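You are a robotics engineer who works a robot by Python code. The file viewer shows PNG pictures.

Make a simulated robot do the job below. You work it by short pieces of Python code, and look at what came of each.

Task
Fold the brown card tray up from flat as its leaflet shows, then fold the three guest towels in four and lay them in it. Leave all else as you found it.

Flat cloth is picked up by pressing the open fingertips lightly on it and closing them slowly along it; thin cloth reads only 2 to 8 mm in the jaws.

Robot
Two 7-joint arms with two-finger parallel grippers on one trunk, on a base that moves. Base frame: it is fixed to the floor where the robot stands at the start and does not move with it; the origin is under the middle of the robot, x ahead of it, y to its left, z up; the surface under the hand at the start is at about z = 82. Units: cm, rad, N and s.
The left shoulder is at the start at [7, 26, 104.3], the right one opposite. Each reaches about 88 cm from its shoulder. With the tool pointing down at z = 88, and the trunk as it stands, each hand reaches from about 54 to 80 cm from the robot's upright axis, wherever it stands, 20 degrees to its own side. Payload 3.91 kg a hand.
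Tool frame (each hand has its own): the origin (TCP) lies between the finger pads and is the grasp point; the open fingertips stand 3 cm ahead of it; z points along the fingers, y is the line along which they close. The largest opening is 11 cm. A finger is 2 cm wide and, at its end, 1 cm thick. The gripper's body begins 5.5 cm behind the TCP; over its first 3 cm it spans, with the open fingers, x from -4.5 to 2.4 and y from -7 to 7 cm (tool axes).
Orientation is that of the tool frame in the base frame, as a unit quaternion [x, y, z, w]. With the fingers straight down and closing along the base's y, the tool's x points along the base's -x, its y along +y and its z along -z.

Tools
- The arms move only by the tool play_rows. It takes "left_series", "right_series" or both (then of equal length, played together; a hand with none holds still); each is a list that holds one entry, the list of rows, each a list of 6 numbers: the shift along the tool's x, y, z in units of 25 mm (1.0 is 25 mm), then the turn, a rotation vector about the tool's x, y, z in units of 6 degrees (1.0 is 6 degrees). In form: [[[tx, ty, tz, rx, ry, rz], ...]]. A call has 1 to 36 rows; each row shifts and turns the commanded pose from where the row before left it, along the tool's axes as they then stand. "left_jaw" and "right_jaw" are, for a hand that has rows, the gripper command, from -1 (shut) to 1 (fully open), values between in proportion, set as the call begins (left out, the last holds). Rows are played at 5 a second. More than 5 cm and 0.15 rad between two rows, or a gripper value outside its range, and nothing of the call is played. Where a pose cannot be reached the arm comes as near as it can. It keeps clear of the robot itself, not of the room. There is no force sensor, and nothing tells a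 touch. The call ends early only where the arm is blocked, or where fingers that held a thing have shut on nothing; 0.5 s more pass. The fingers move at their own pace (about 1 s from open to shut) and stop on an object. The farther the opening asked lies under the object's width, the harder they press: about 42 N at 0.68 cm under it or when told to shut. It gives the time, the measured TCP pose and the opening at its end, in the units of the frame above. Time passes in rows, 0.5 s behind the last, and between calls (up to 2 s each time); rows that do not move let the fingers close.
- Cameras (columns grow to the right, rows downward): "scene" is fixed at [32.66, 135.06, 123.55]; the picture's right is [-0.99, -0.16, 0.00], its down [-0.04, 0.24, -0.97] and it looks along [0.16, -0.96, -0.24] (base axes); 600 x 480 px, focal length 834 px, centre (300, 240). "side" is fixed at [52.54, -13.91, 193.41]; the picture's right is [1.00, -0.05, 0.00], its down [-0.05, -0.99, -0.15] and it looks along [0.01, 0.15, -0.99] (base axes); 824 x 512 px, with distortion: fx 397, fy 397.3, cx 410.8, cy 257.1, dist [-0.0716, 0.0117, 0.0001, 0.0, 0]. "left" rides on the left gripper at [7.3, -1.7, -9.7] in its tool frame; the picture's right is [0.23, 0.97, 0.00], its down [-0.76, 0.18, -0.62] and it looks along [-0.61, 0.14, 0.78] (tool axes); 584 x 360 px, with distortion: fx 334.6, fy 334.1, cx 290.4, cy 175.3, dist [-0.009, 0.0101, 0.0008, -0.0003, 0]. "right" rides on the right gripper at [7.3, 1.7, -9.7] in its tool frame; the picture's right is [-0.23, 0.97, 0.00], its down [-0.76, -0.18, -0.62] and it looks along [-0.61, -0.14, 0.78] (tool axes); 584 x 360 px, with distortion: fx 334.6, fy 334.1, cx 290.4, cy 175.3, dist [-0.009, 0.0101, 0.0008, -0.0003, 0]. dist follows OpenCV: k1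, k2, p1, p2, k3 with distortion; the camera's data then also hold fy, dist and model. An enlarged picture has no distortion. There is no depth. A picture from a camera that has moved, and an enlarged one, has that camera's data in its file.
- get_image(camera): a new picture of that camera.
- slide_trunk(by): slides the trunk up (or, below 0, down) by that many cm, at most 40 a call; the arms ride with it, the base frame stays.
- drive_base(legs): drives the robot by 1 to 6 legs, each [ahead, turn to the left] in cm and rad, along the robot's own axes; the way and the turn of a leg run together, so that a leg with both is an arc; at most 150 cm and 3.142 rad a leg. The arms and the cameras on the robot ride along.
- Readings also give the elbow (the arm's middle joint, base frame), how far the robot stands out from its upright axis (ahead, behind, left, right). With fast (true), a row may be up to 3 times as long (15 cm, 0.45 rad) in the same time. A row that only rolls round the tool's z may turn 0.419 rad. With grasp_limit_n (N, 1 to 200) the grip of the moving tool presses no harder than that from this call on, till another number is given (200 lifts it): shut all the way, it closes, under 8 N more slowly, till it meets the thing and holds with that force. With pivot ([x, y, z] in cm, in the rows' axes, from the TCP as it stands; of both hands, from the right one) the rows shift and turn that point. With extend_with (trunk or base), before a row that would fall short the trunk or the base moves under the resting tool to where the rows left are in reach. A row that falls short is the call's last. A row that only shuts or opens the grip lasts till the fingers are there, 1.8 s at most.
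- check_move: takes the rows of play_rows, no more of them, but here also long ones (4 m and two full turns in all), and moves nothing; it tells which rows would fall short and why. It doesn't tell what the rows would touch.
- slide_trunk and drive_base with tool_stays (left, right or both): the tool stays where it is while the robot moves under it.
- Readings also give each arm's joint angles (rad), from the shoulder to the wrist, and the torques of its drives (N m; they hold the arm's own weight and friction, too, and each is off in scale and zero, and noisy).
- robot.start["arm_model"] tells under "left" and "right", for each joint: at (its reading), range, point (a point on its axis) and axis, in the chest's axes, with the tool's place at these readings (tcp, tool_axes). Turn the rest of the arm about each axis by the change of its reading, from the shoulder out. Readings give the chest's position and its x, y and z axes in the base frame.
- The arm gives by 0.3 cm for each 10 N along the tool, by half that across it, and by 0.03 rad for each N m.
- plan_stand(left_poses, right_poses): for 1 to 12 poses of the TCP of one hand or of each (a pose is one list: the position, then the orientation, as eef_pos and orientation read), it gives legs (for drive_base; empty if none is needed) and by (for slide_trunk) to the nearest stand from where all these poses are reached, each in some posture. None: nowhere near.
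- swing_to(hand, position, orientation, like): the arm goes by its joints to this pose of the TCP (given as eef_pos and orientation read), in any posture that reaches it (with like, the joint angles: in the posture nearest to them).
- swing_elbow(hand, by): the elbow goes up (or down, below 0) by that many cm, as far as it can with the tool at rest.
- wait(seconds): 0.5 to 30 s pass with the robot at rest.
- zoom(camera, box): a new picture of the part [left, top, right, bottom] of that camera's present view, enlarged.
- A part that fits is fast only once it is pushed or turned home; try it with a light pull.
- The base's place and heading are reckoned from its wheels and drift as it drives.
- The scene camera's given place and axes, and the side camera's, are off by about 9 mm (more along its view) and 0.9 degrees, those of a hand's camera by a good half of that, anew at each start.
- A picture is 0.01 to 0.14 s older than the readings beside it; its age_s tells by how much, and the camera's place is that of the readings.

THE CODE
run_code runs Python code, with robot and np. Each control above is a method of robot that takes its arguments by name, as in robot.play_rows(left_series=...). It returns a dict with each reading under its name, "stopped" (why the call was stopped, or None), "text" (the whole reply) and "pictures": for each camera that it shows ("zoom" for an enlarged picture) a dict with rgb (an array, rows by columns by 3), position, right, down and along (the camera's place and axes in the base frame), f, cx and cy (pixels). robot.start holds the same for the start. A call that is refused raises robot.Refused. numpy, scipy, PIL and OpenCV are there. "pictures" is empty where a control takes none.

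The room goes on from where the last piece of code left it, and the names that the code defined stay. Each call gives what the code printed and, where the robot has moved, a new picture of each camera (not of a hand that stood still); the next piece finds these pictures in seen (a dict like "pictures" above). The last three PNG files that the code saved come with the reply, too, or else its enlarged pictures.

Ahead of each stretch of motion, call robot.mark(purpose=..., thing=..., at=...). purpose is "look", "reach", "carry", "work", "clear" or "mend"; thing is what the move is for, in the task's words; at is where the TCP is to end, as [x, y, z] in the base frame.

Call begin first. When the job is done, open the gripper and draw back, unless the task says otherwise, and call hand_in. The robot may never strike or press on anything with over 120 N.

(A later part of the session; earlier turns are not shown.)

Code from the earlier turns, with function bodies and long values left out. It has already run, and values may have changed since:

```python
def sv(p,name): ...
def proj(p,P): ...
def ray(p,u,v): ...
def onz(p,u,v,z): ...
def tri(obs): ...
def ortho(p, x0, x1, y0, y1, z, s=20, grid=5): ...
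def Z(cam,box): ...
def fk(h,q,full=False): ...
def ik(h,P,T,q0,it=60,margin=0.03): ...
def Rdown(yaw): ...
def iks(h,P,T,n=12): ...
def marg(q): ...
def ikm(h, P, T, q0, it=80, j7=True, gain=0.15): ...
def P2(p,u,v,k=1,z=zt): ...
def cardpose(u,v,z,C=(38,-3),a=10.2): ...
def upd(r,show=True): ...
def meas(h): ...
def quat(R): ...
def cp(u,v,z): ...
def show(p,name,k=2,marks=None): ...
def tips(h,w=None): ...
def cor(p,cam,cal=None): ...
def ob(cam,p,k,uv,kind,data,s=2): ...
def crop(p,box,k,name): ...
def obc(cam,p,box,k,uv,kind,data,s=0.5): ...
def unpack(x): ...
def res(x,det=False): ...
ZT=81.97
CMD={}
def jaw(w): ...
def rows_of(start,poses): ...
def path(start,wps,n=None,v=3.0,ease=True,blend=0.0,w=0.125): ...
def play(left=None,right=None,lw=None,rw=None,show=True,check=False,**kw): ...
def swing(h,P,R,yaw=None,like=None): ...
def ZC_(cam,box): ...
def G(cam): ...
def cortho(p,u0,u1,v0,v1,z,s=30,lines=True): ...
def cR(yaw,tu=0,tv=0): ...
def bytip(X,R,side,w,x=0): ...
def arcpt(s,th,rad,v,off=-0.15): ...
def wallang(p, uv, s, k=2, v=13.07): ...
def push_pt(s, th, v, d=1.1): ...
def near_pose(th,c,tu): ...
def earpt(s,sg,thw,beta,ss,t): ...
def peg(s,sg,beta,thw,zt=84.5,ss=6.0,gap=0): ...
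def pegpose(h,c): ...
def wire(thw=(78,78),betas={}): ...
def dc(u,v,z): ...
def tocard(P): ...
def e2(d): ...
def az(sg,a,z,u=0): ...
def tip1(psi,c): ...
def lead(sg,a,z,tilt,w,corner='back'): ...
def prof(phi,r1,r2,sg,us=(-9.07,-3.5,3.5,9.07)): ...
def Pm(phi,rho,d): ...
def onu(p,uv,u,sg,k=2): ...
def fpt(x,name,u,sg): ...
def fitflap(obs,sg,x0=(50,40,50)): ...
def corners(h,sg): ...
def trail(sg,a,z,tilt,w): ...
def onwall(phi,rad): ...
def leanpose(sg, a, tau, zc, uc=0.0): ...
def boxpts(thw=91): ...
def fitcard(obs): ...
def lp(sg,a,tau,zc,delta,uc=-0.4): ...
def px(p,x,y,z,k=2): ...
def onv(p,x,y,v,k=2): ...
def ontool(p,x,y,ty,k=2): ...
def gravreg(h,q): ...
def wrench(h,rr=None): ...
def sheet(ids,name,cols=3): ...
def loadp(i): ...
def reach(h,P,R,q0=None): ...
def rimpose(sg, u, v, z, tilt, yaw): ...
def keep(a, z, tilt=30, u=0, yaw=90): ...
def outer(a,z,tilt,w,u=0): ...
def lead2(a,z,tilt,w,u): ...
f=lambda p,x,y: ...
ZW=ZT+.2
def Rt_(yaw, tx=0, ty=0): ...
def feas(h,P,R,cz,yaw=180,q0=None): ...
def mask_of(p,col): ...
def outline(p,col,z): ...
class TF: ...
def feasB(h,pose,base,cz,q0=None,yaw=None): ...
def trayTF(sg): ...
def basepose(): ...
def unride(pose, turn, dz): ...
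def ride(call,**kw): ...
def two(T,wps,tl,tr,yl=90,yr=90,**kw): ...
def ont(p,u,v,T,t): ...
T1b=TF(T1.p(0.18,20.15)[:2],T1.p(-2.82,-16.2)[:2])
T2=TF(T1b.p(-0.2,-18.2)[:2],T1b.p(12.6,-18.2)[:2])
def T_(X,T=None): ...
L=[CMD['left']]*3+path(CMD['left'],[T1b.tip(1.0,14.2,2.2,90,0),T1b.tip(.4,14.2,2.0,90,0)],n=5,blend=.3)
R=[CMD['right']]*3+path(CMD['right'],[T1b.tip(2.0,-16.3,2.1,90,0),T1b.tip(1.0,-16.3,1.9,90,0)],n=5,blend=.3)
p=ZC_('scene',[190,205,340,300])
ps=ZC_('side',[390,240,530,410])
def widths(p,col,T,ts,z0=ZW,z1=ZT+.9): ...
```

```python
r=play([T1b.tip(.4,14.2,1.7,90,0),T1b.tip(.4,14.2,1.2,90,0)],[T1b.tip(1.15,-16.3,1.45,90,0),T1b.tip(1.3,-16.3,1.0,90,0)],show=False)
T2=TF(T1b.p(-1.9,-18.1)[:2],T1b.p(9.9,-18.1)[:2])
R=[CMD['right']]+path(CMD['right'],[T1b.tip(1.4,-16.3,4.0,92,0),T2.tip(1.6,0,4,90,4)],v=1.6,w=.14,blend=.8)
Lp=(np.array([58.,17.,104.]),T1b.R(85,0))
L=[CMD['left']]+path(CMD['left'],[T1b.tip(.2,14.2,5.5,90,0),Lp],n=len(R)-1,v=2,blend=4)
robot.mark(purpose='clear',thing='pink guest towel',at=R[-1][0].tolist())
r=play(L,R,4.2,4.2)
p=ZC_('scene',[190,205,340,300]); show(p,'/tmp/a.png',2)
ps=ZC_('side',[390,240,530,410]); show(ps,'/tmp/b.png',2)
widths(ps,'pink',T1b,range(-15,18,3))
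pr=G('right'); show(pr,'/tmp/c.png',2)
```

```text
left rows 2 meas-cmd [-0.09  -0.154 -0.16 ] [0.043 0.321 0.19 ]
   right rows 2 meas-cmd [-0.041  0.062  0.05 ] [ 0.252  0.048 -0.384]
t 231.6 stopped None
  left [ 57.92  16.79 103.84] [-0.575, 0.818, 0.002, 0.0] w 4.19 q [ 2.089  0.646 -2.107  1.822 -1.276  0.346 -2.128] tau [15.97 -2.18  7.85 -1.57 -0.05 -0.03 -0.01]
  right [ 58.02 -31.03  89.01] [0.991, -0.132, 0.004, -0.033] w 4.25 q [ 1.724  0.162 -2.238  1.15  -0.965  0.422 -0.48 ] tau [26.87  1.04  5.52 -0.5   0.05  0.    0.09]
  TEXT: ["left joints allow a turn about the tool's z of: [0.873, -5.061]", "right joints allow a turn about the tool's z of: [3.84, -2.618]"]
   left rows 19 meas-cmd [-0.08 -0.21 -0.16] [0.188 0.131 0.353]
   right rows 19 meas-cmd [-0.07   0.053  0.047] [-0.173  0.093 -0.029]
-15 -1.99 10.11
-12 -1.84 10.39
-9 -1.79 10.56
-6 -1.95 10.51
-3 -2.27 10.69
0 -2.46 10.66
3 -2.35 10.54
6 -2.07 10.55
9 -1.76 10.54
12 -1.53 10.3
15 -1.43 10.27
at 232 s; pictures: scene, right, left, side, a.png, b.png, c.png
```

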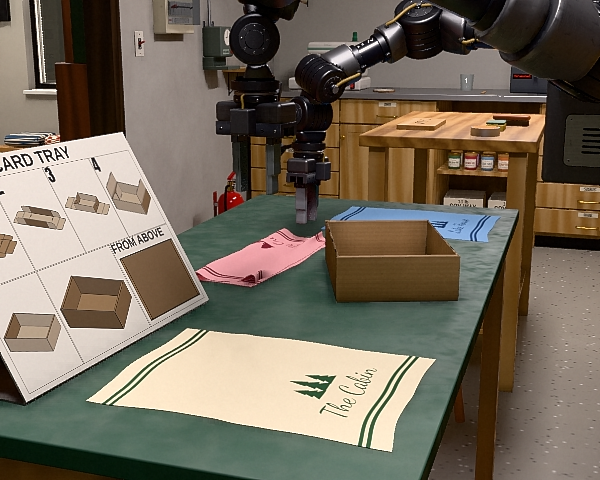

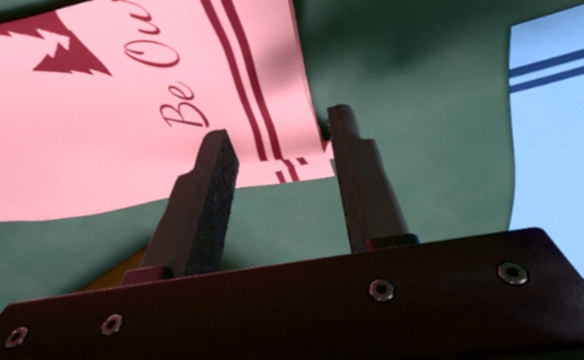

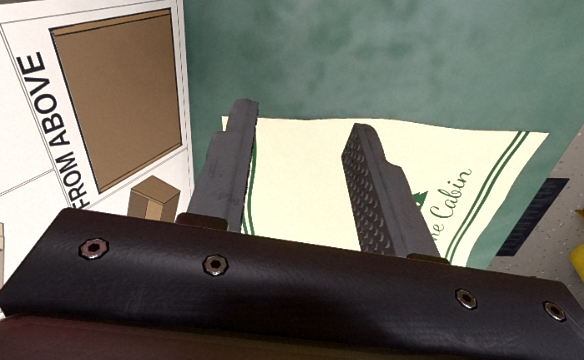

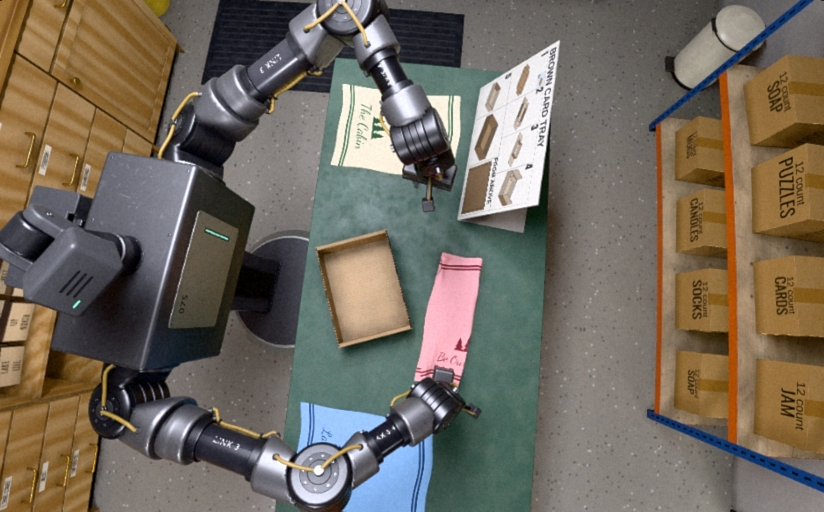

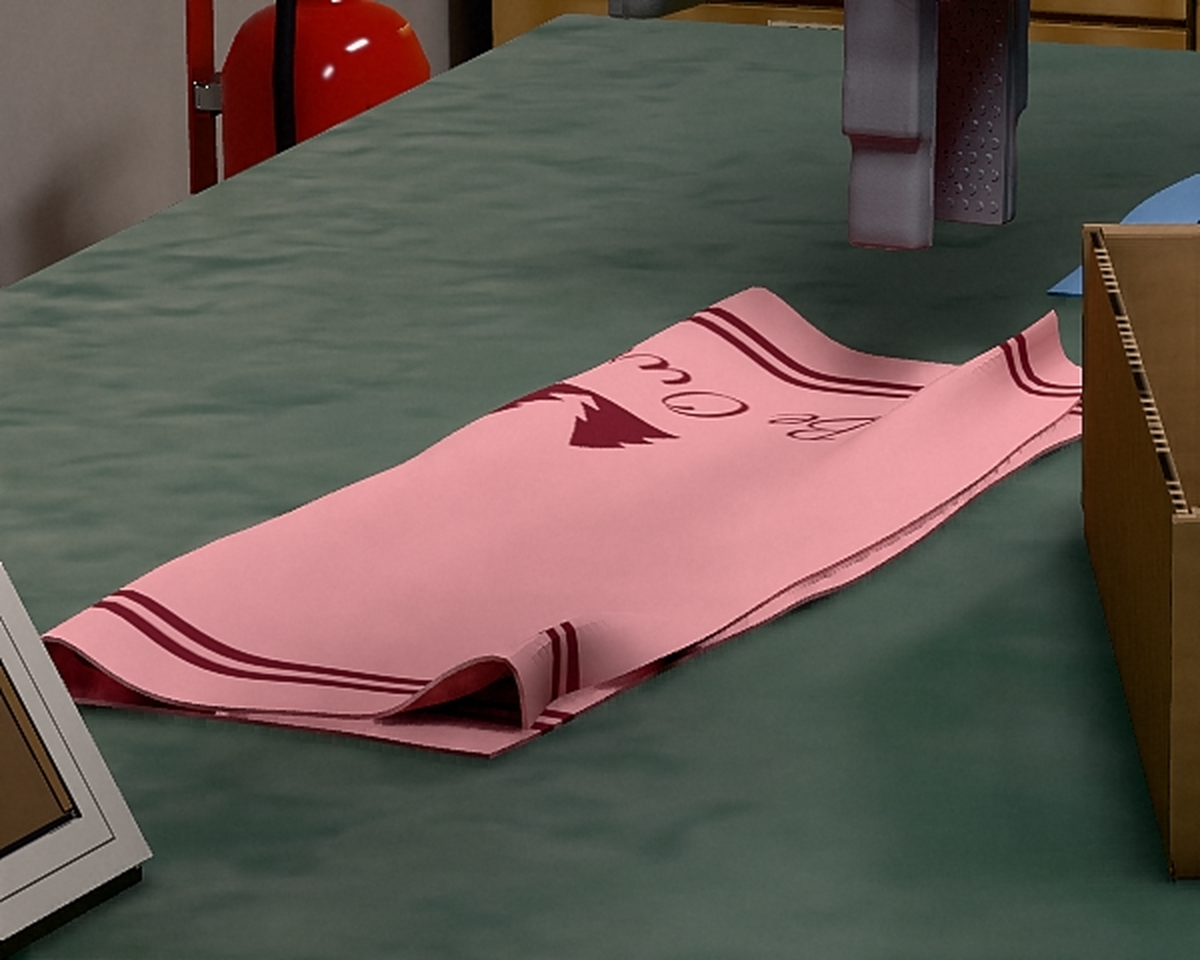

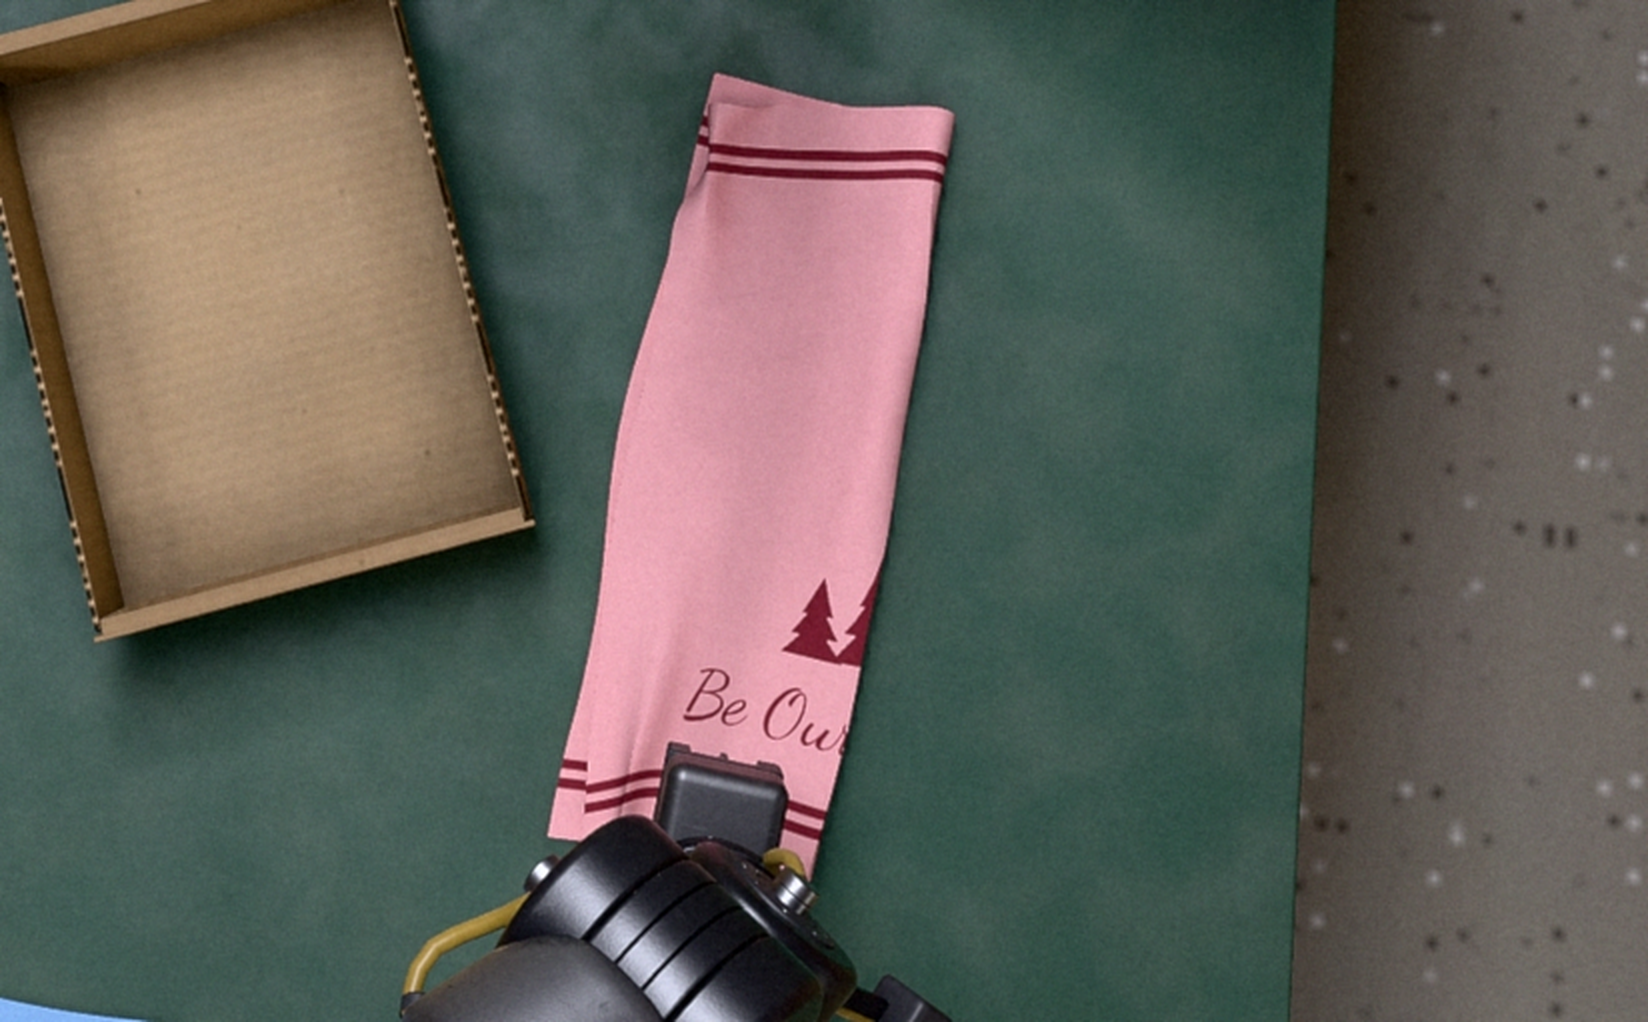

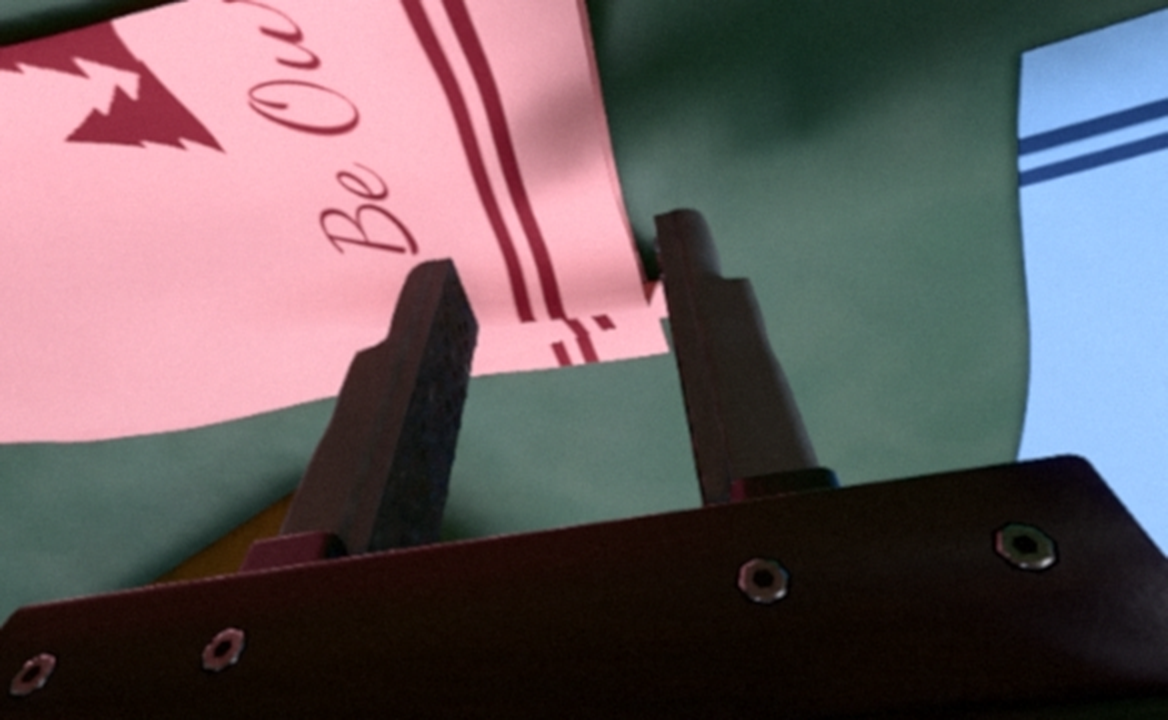

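```python
for x,y in [(588,20),(606,100),(622,190),(640,270),(667,351)]: print(T_(px(pr,x,y,ZW),T2))
print(T2.inv(T1b.p(4.3,-18)))
TT=trayTF(1); print(TT.a)
for d,h,tl in [(-9,38,35),(-9,34,30),(-9,34,20),(-9,31,25),(-9,31,15),(0,23,30),(7,16,35),(5,9,28),(0,5,15),(-4,1.8,3),(-5,1.8,0)]:
    q,e,m=reach('right',*TT.tip(d,0,h,90,tl)); print(d,h,tl,round(e,2),m.min().round(2),m.argmin())
for d,h,tl in [(6,10,5),(12,22,10),(16,33,15)]:
    q,e,m=reach('right',*T2.tip(d,0,h,90,tl)); print(d,h,tl,round(e,2),m.min().round(2),m.argmin())
```

```text
[ 0.28 -4.01  0.2 ]
[ 0.25 -2.18  0.2 ]
[0.31 0.2  0.2 ]
[0.28 2.73 0.2 ]
[-0.03  5.83  0.2 ]
[ 0.1 -0.3]
101.35984226582745
-9 38 35 0.0 0.64 4
-9 34 30 0.0 0.62 4
-9 34 20 0.0 0.56 4
-9 31 25 0.0 0.59 4
-9 31 15 0.0 0.54 4
0 23 30 0.0 0.54 3
7 16 35 0.0 0.54 1
5 9 28 0.0 0.49 1
0 5 15 0.0 0.44 1
-4 1.8 3 0.0 0.35 1
-5 1.8 0 0.0 0.33 1
6 10 5 0.0 0.4 4
12 22 10 0.0 0.39 2
16 33 15 0.0 0.29 2
at 232 s; pictures: none, as the robot has not moved
```

```python
R=path(CMD['right'],[T2.tip(2.05,-.4,1.2,90,3),T2.tip(2.05,-.4,-.08,90,3)],n=5,blend=.3)
robot.mark(purpose='reach',thing='pink guest towel',at=R[-1][0].tolist())
r=play(None,R)
pr=ZC_('right',[180,40,420,220]); show(pr,'/tmp/a.png',2)
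R=path(CMD['right'],[T2.tip(2.05,-.4,-.08,90,6)],n=3,ease=False)
r=play(None,R+[R[-1]]*2,None,0,grasp_limit_n=30)
pr=ZC_('right',[150,20,420,220]); show(pr,'/tmp/b.png',2)
p=ZC_('scene',[260,205,340,260]); show(p,'/tmp/c.png',2)
```

```text
t 233.0 stopped None
  left [ 57.84  16.86 103.95] [-0.575, 0.818, 0.002, 0.0] w 4.19 q [ 2.091  0.646 -2.107  1.82  -1.276  0.346 -2.128] tau [15.1  -2.36  7.8  -1.71  0.11 -0.15 -0.01]
  right [ 58.48 -30.65  85.15] [0.991, -0.133, 0.005, -0.027] w 4.25 q [ 1.623  0.131 -2.199  1.037 -0.99   0.375 -0.545] tau [24.06  0.95  4.37  0.37  0.15 -0.03  0.03]
  TEXT: ["right joints allow a turn about the tool's z of: [3.84, -2.618]"]
   right rows 5 meas-cmd [-0.128  0.052  0.264] [ 0.096 -0.188 -0.149]
t 234.5 stopped None
  left [ 57.84  16.84 103.95] [-0.575, 0.818, 0.002, 0.0] w 4.19 q [ 2.091  0.646 -2.107  1.82  -1.276  0.347 -2.128] tau [15.47 -2.29  7.86 -2.02  0.04 -0.03 -0.04]
  right [ 58.46 -30.8   85.33] [0.989, -0.135, 0.007, -0.054] w 0.68 q [ 1.62   0.169 -2.175  1.059 -0.962  0.38  -0.55 ] tau [20.32  0.07  4.7   1.85  0.62 -0.1   0.1 ]
  TEXT: ["right joints allow a turn about the tool's z of: [4.014, -2.618]"]
   right rows 5 meas-cmd [-0.107  0.054  0.456] [ 0.247 -0.024 -0.4  ]
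at 235 s; pictures: scene, right, side, a.png, b.png, c.png
```

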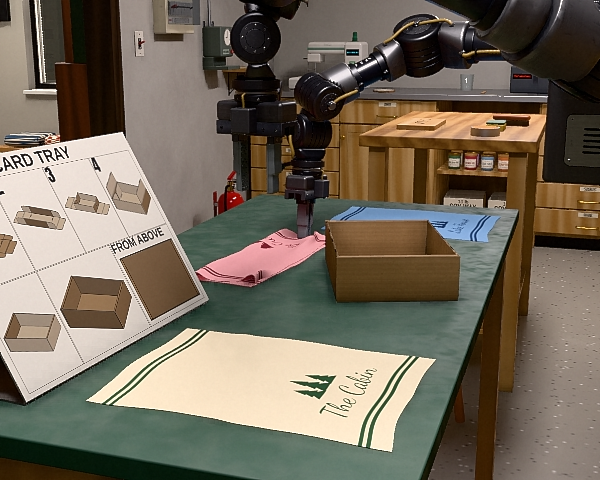

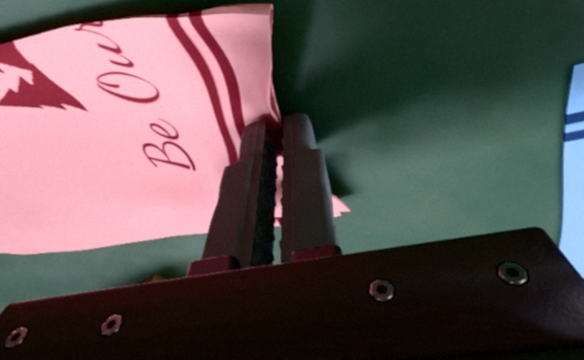

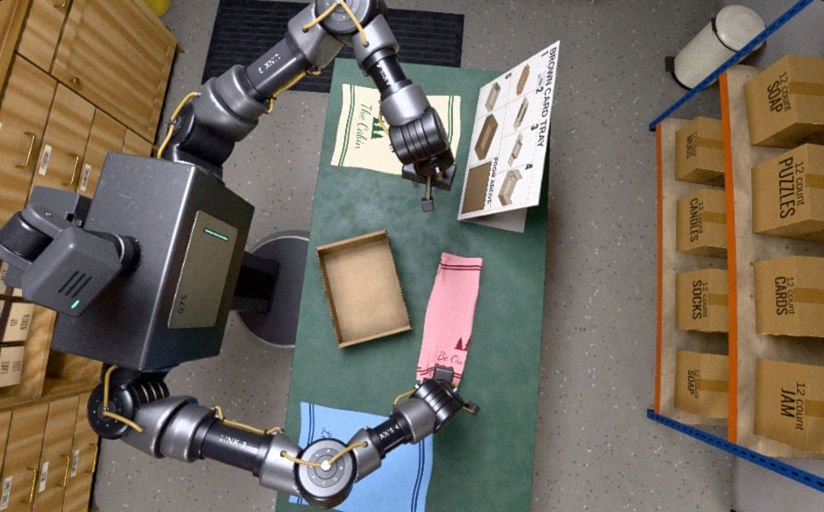

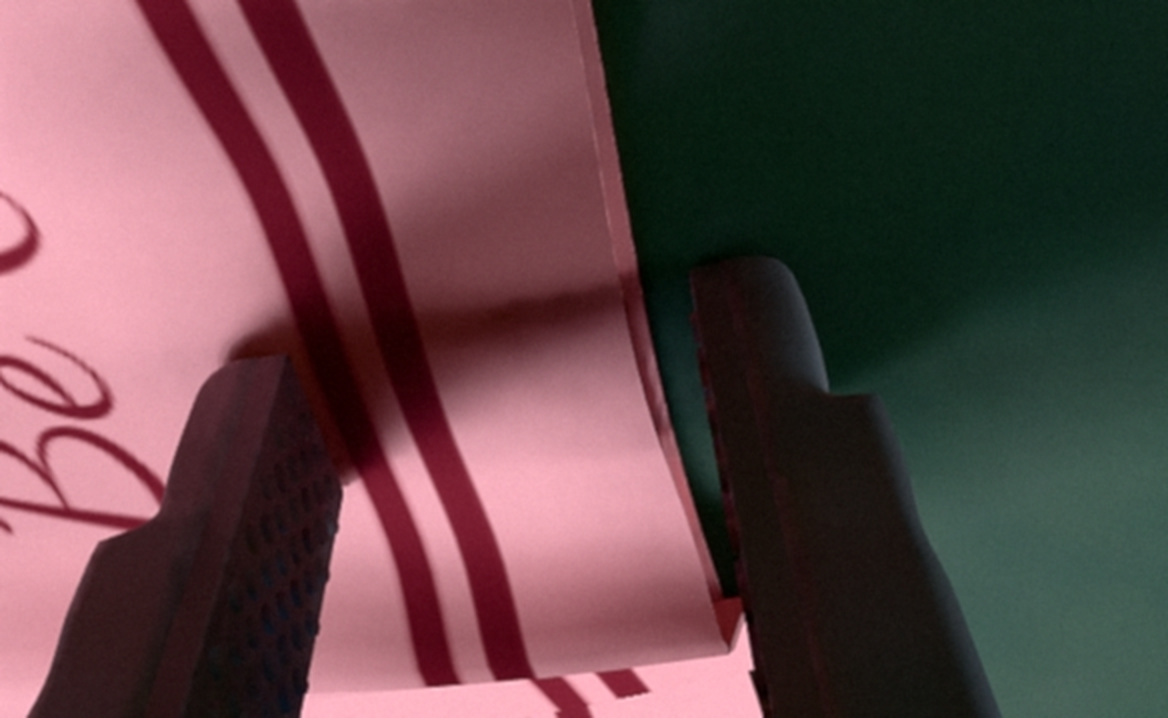

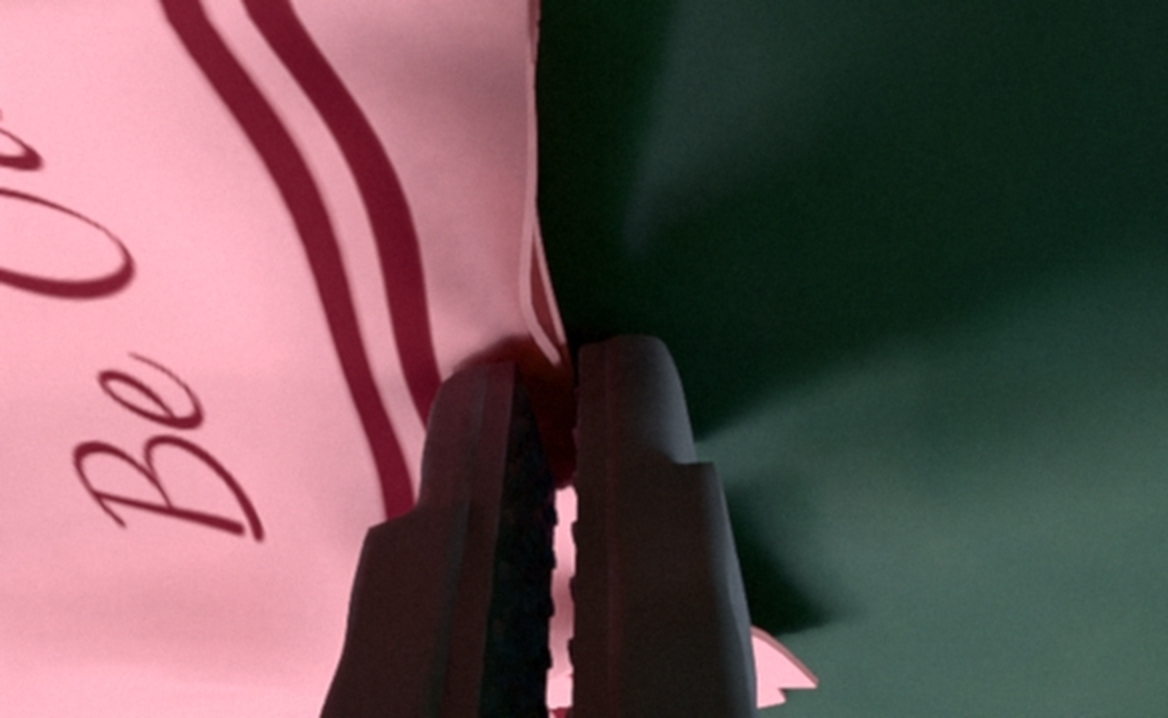

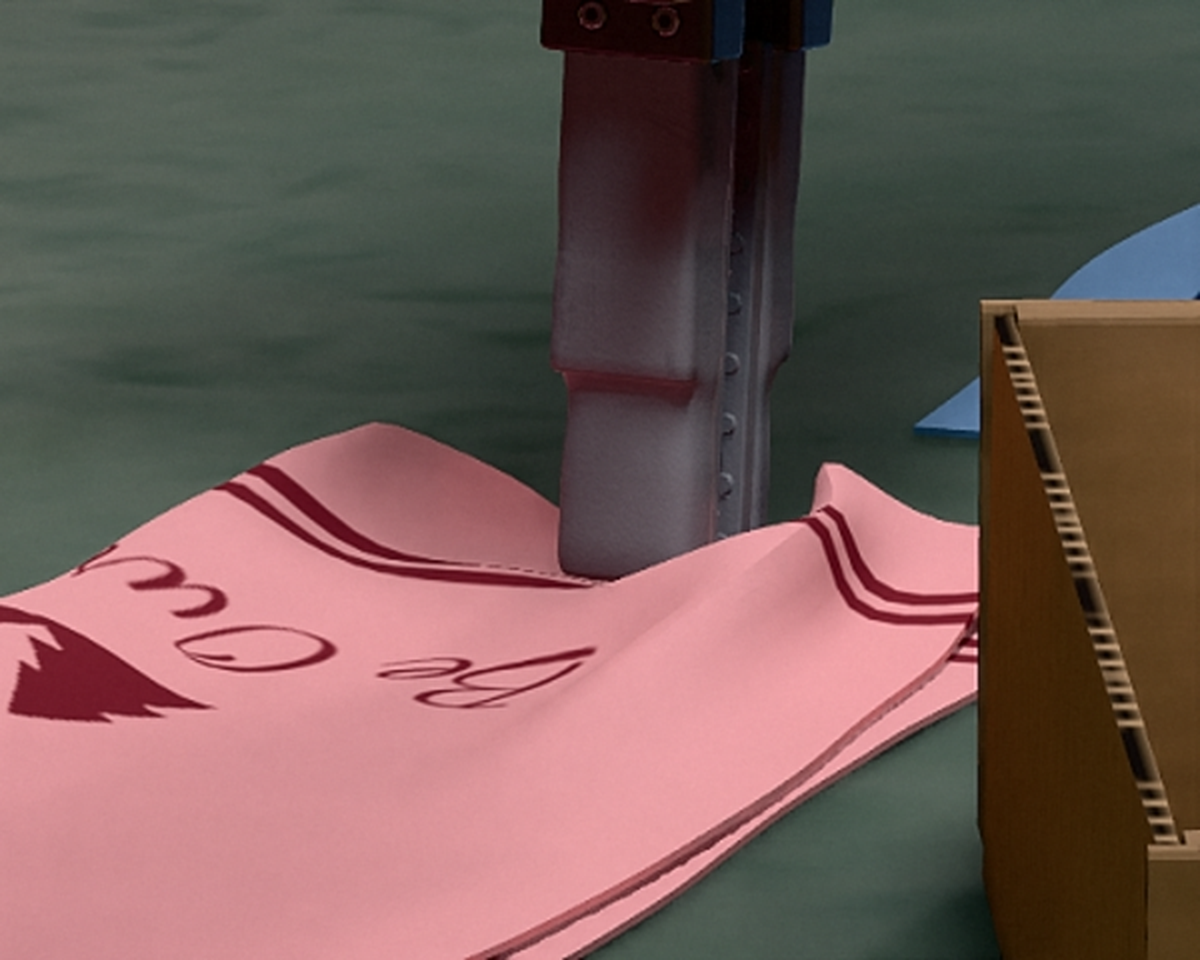

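```python
pr=ZC_('right',[235,90,325,170]); 
im=pr['rgb'].astype(float); im=255*(im/255)**0.55; pr2=dict(pr); pr2['rgb']=im.astype(np.uint8); show(pr2,'/tmp/a.png',2)
pr=G('right'); show(pr,'/tmp/b.png',2)
```

```text
at 235 s; pictures: a.png, b.png
```

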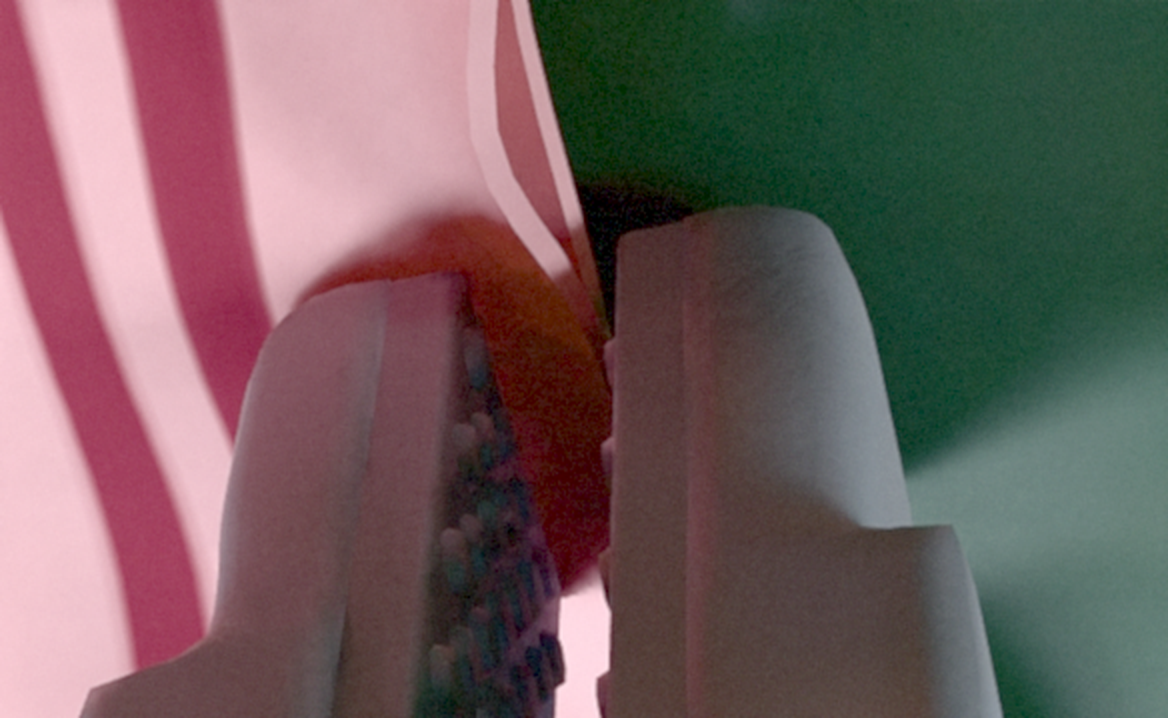

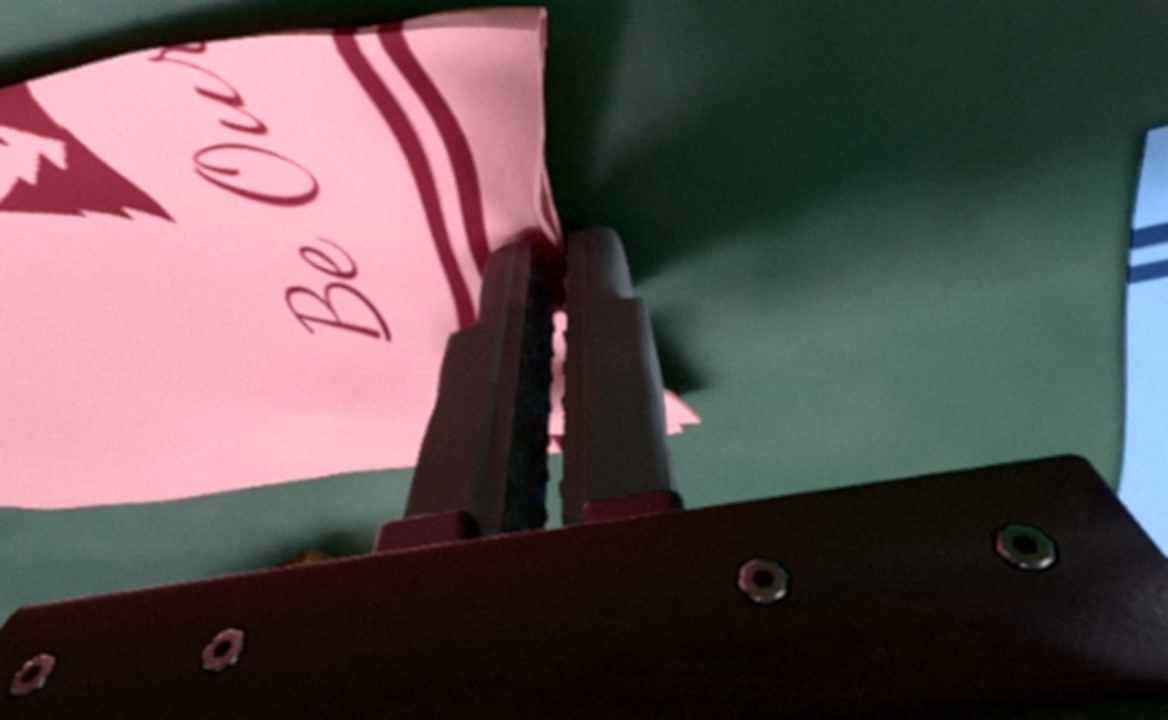

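```python
R=path(CMD['right'],[T2.tip(2.2,-.4,1.0,90,4),T2.tip(3.7,-.4,1.6,90,0)],n=4,blend=.3)
robot.mark(purpose='mend',thing='pink guest towel',at=R[-1][0].tolist())
r=play(None,R,None,4.4)
pr=G('right'); show(pr,'/tmp/a.png',2)
p=ZC_('scene',[260,205,340,260]); show(p,'/tmp/c.png',2)
```

```text
t 235.7 stopped None
  left [ 57.96  16.86 103.88] [-0.575, 0.818, 0.002, 0.0] w 4.19 q [ 2.091  0.646 -2.107  1.82  -1.276  0.347 -2.128] tau [15.28 -2.19  7.92 -2.    0.05  0.01 -0.08]
  right [ 58.96 -28.91  86.59] [0.991, -0.135, 0.001, -0.002] w 4.43 q [ 1.648  0.065 -2.208  1.011 -1.047  0.387 -0.517] tau [27.48  1.55  5.11 -0.1  -0.07 -0.19  0.11]
  TEXT: ["right joints allow a turn about the tool's z of: [3.84, -2.618]"]
   right rows 4 meas-cmd [-0.12   0.048  0.02 ] [ 0.212 -0.144 -0.372]
at 236 s; pictures: scene, right, side, a.png, c.png
```

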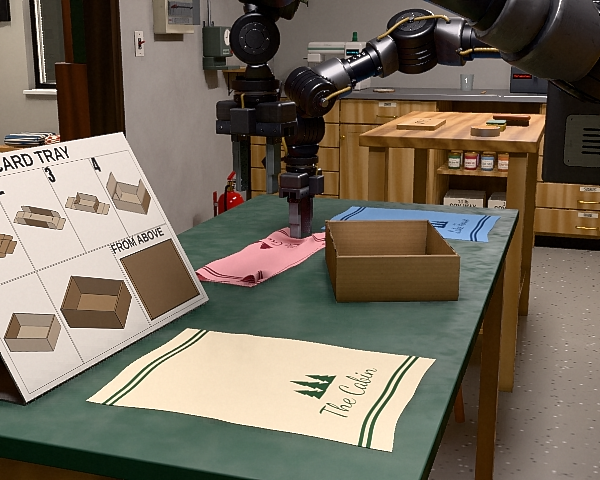

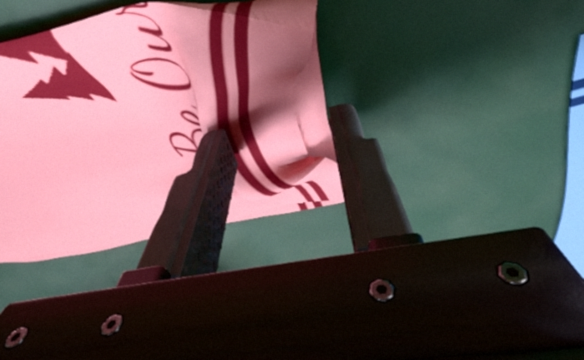

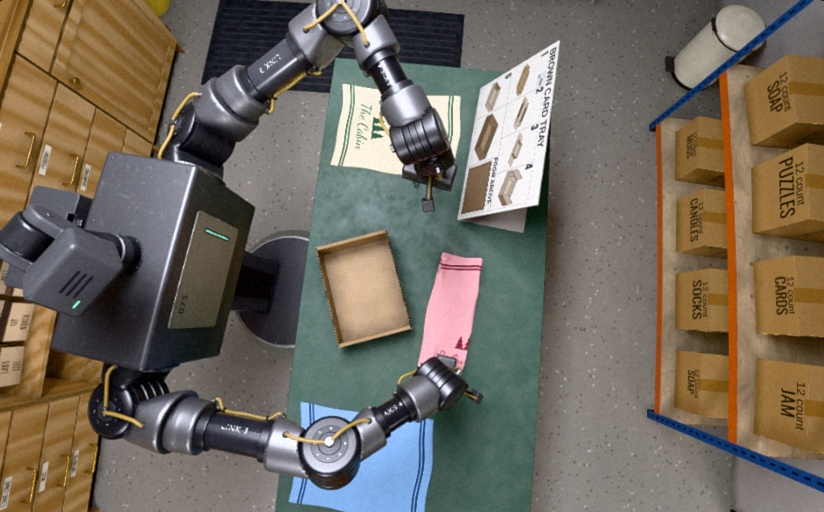

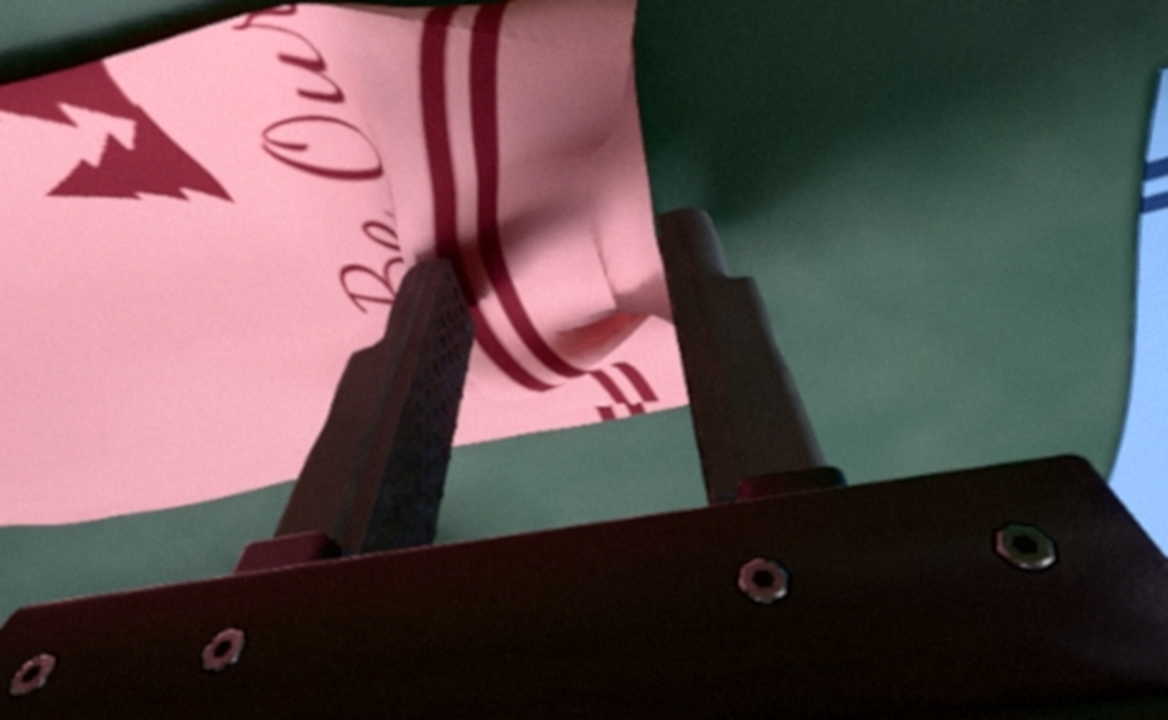

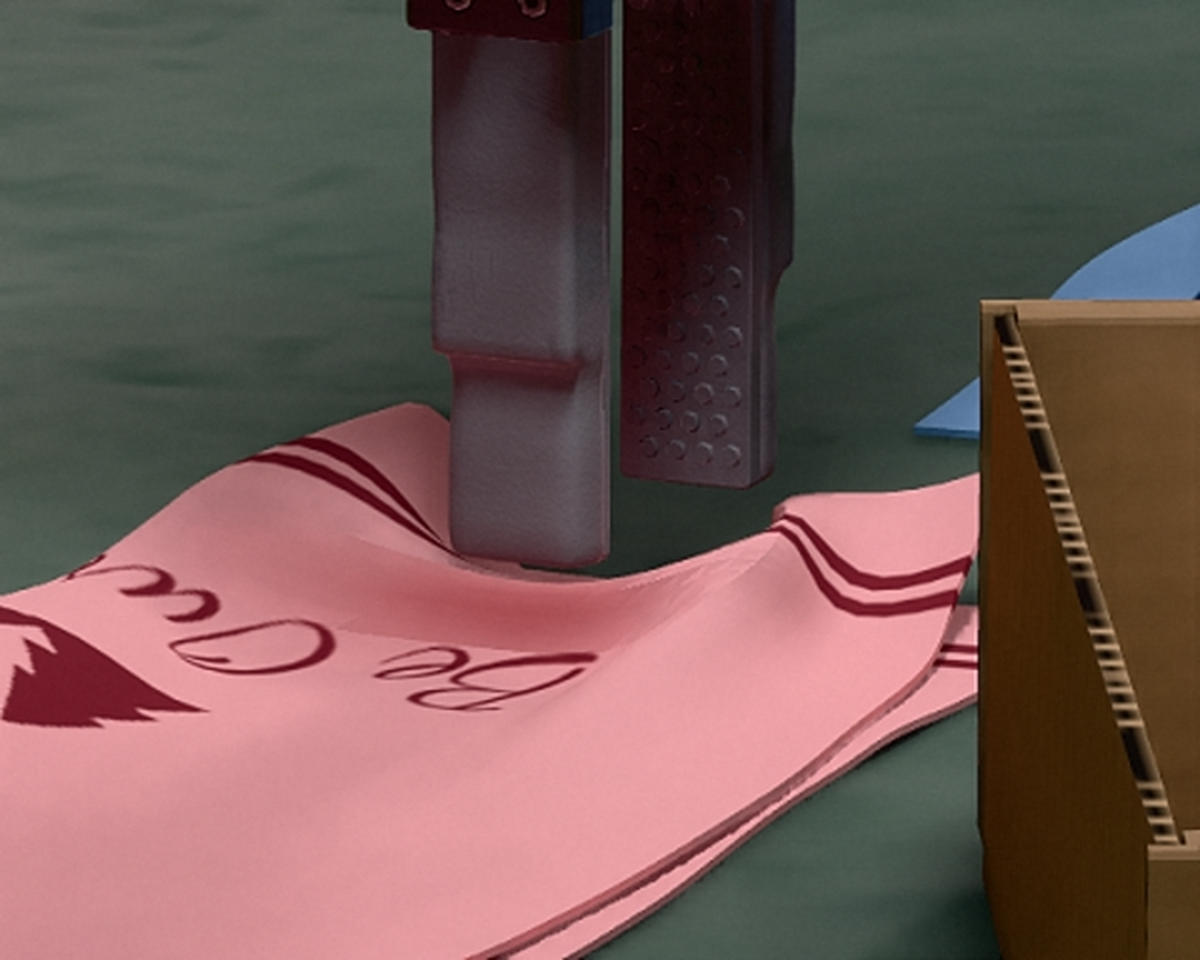

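```python
for x,y in [(635,30),(640,110),(658,215),(672,320)]: print(T_(px(pr,x,y,ZT+.3),T2),T_(px(pr,x,y,ZT+1.),T2))
for x,y in [(432,150),(445,260),(395,190),(385,120),(490,200),(600,260)]: print('in',T_(px(pr,x,y,ZT+.4),T2),T_(px(pr,x,y,ZT+1.4),T2))
q=ZC_('right',[150,0,400,230]); show(q,'/tmp/a.png',2)
print(T_(px(p,480,640,ZT+.35),T2), ont(p,(560+.5)/2,(575+.5)/2,T1b,-12.3))
```

```text
[ 1.16 -4.49  0.3 ] [ 1.17 -4.65  1.  ]
[ 1.34 -2.95  0.3 ] [ 1.35 -3.19  1.  ]
[ 1.36 -0.49  0.3 ] [ 1.37 -0.85  1.  ]
[1.49 2.54 0.3 ] [1.49 2.02 1.  ]
in [ 5.82 -3.17  0.4 ] [ 5.5 -3.5  1.4]
in [ 6.51 -0.54  0.4 ] [ 6.14 -1.06  1.4 ]
in [ 6.95 -2.49  0.4 ] [ 6.56 -2.87  1.4 ]
in [ 6.54 -4.    0.4 ] [ 6.17 -4.27  1.4 ]
in [ 4.98 -1.77  0.4 ] [ 4.72 -2.21  1.4 ]
in [2.9  0.31 0.4 ] [ 2.8  -0.27  1.4 ]
[ 5.95 -1.09  0.35] [  3.95 -12.3    1.32]
at 236 s; pictures: a.png
```

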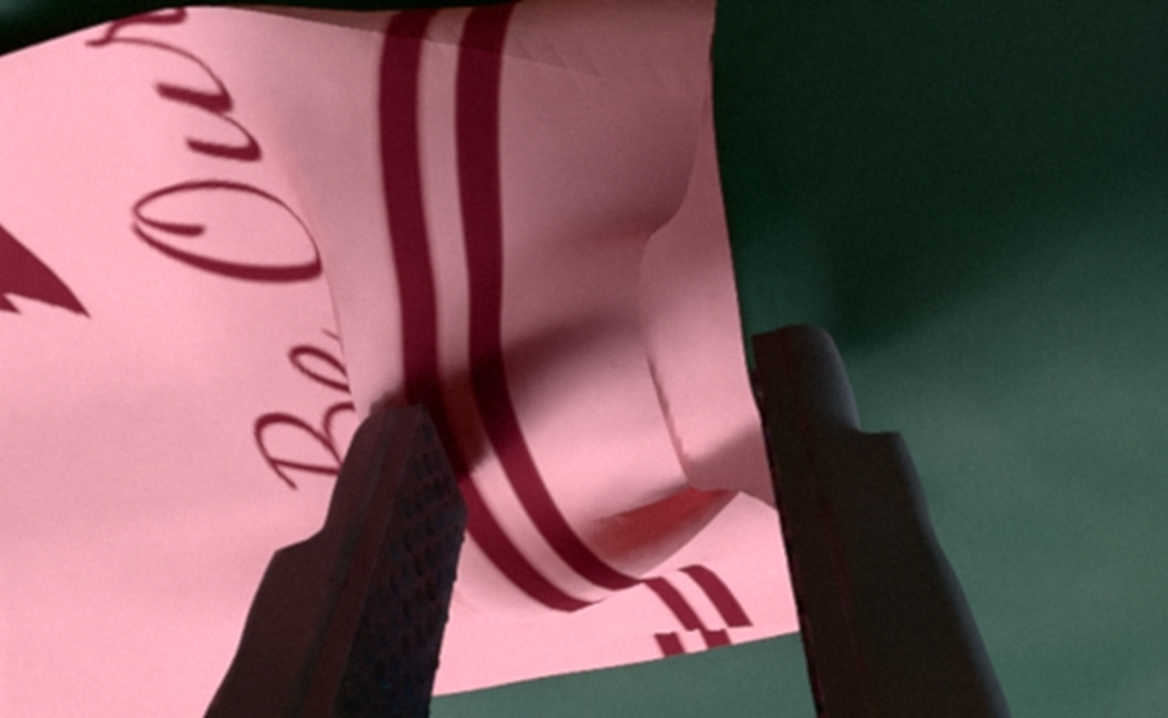

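```python
R=path(CMD['right'],[T2.tip(5.0,-.4,2.2,90,0),T2.tip(5.9,-.4,1.8,90,0),T2.tip(5.9,-.4,.04,90,0)],n=7,blend=.3)
robot.mark(purpose='reach',thing='pink guest towel',at=R[-1][0].tolist())
r=play(None,R,None,3.4,grasp_limit_n=200)
pr=ZC_('right',[150,20,420,220]); show(pr,'/tmp/a.png',2)
r=play(None,None,None,1.9,show=False); print(r['right_width'])
r=play(None,[CMD['right']]*2,None,0)
pr=ZC_('right',[150,20,420,220]); show(pr,'/tmp/b.png',2)
p=ZC_('scene',[260,205,340,260]); show(p,'/tmp/c.png',2)
```

```text
t 237.6 stopped None
  left [ 57.87  16.86 103.93] [-0.575, 0.818, 0.002, 0.0] w 4.19 q [ 2.091  0.646 -2.107  1.82  -1.276  0.347 -2.128] tau [14.91 -2.06  7.84 -2.    0.1  -0.09 -0.05]
  right [ 59.54 -26.82  85.24] [0.991, -0.135, 0.002, -0.001] w 3.41 q [ 1.611  0.    -2.218  0.93  -1.042  0.401 -0.517] tau [24.58  1.3   3.98 -0.3   0.14 -0.17  0.01]
  TEXT: ["right joints allow a turn about the tool's z of: [3.84, -2.618]"]
   right rows 7 meas-cmd [-0.114  0.015  0.23 ] [ 0.083 -0.242 -0.372]
   right rows 1 meas-cmd [-0.094 -0.025  0.22 ] [-0.371 -0.182 -0.485]
1.77
t 240.0 stopped None
  left [ 57.87  16.85 103.92] [-0.575, 0.818, 0.002, 0.0] w 4.19 q [ 2.091  0.646 -2.107  1.82  -1.276  0.347 -2.128] tau [15.64 -2.15  7.76 -1.78 -0.03 -0.05 -0.07]
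  right [ 59.59 -26.85  85.25] [0.991, -0.133, 0.001, -0.002] w 0.19 q [ 1.611 -0.002 -2.222  0.925 -1.044  0.408 -0.522] tau [24.28  1.9   4.09  0.08  0.19 -0.22  0.05]
  TEXT: ["right joints allow a turn about the tool's z of: [3.84, -2.618]"]
   right rows 2 meas-cmd [-0.064 -0.015  0.24 ] [ 0.212 -0.144 -0.145]
at 240 s; pictures: scene, right, side, a.png, b.png, c.png
```

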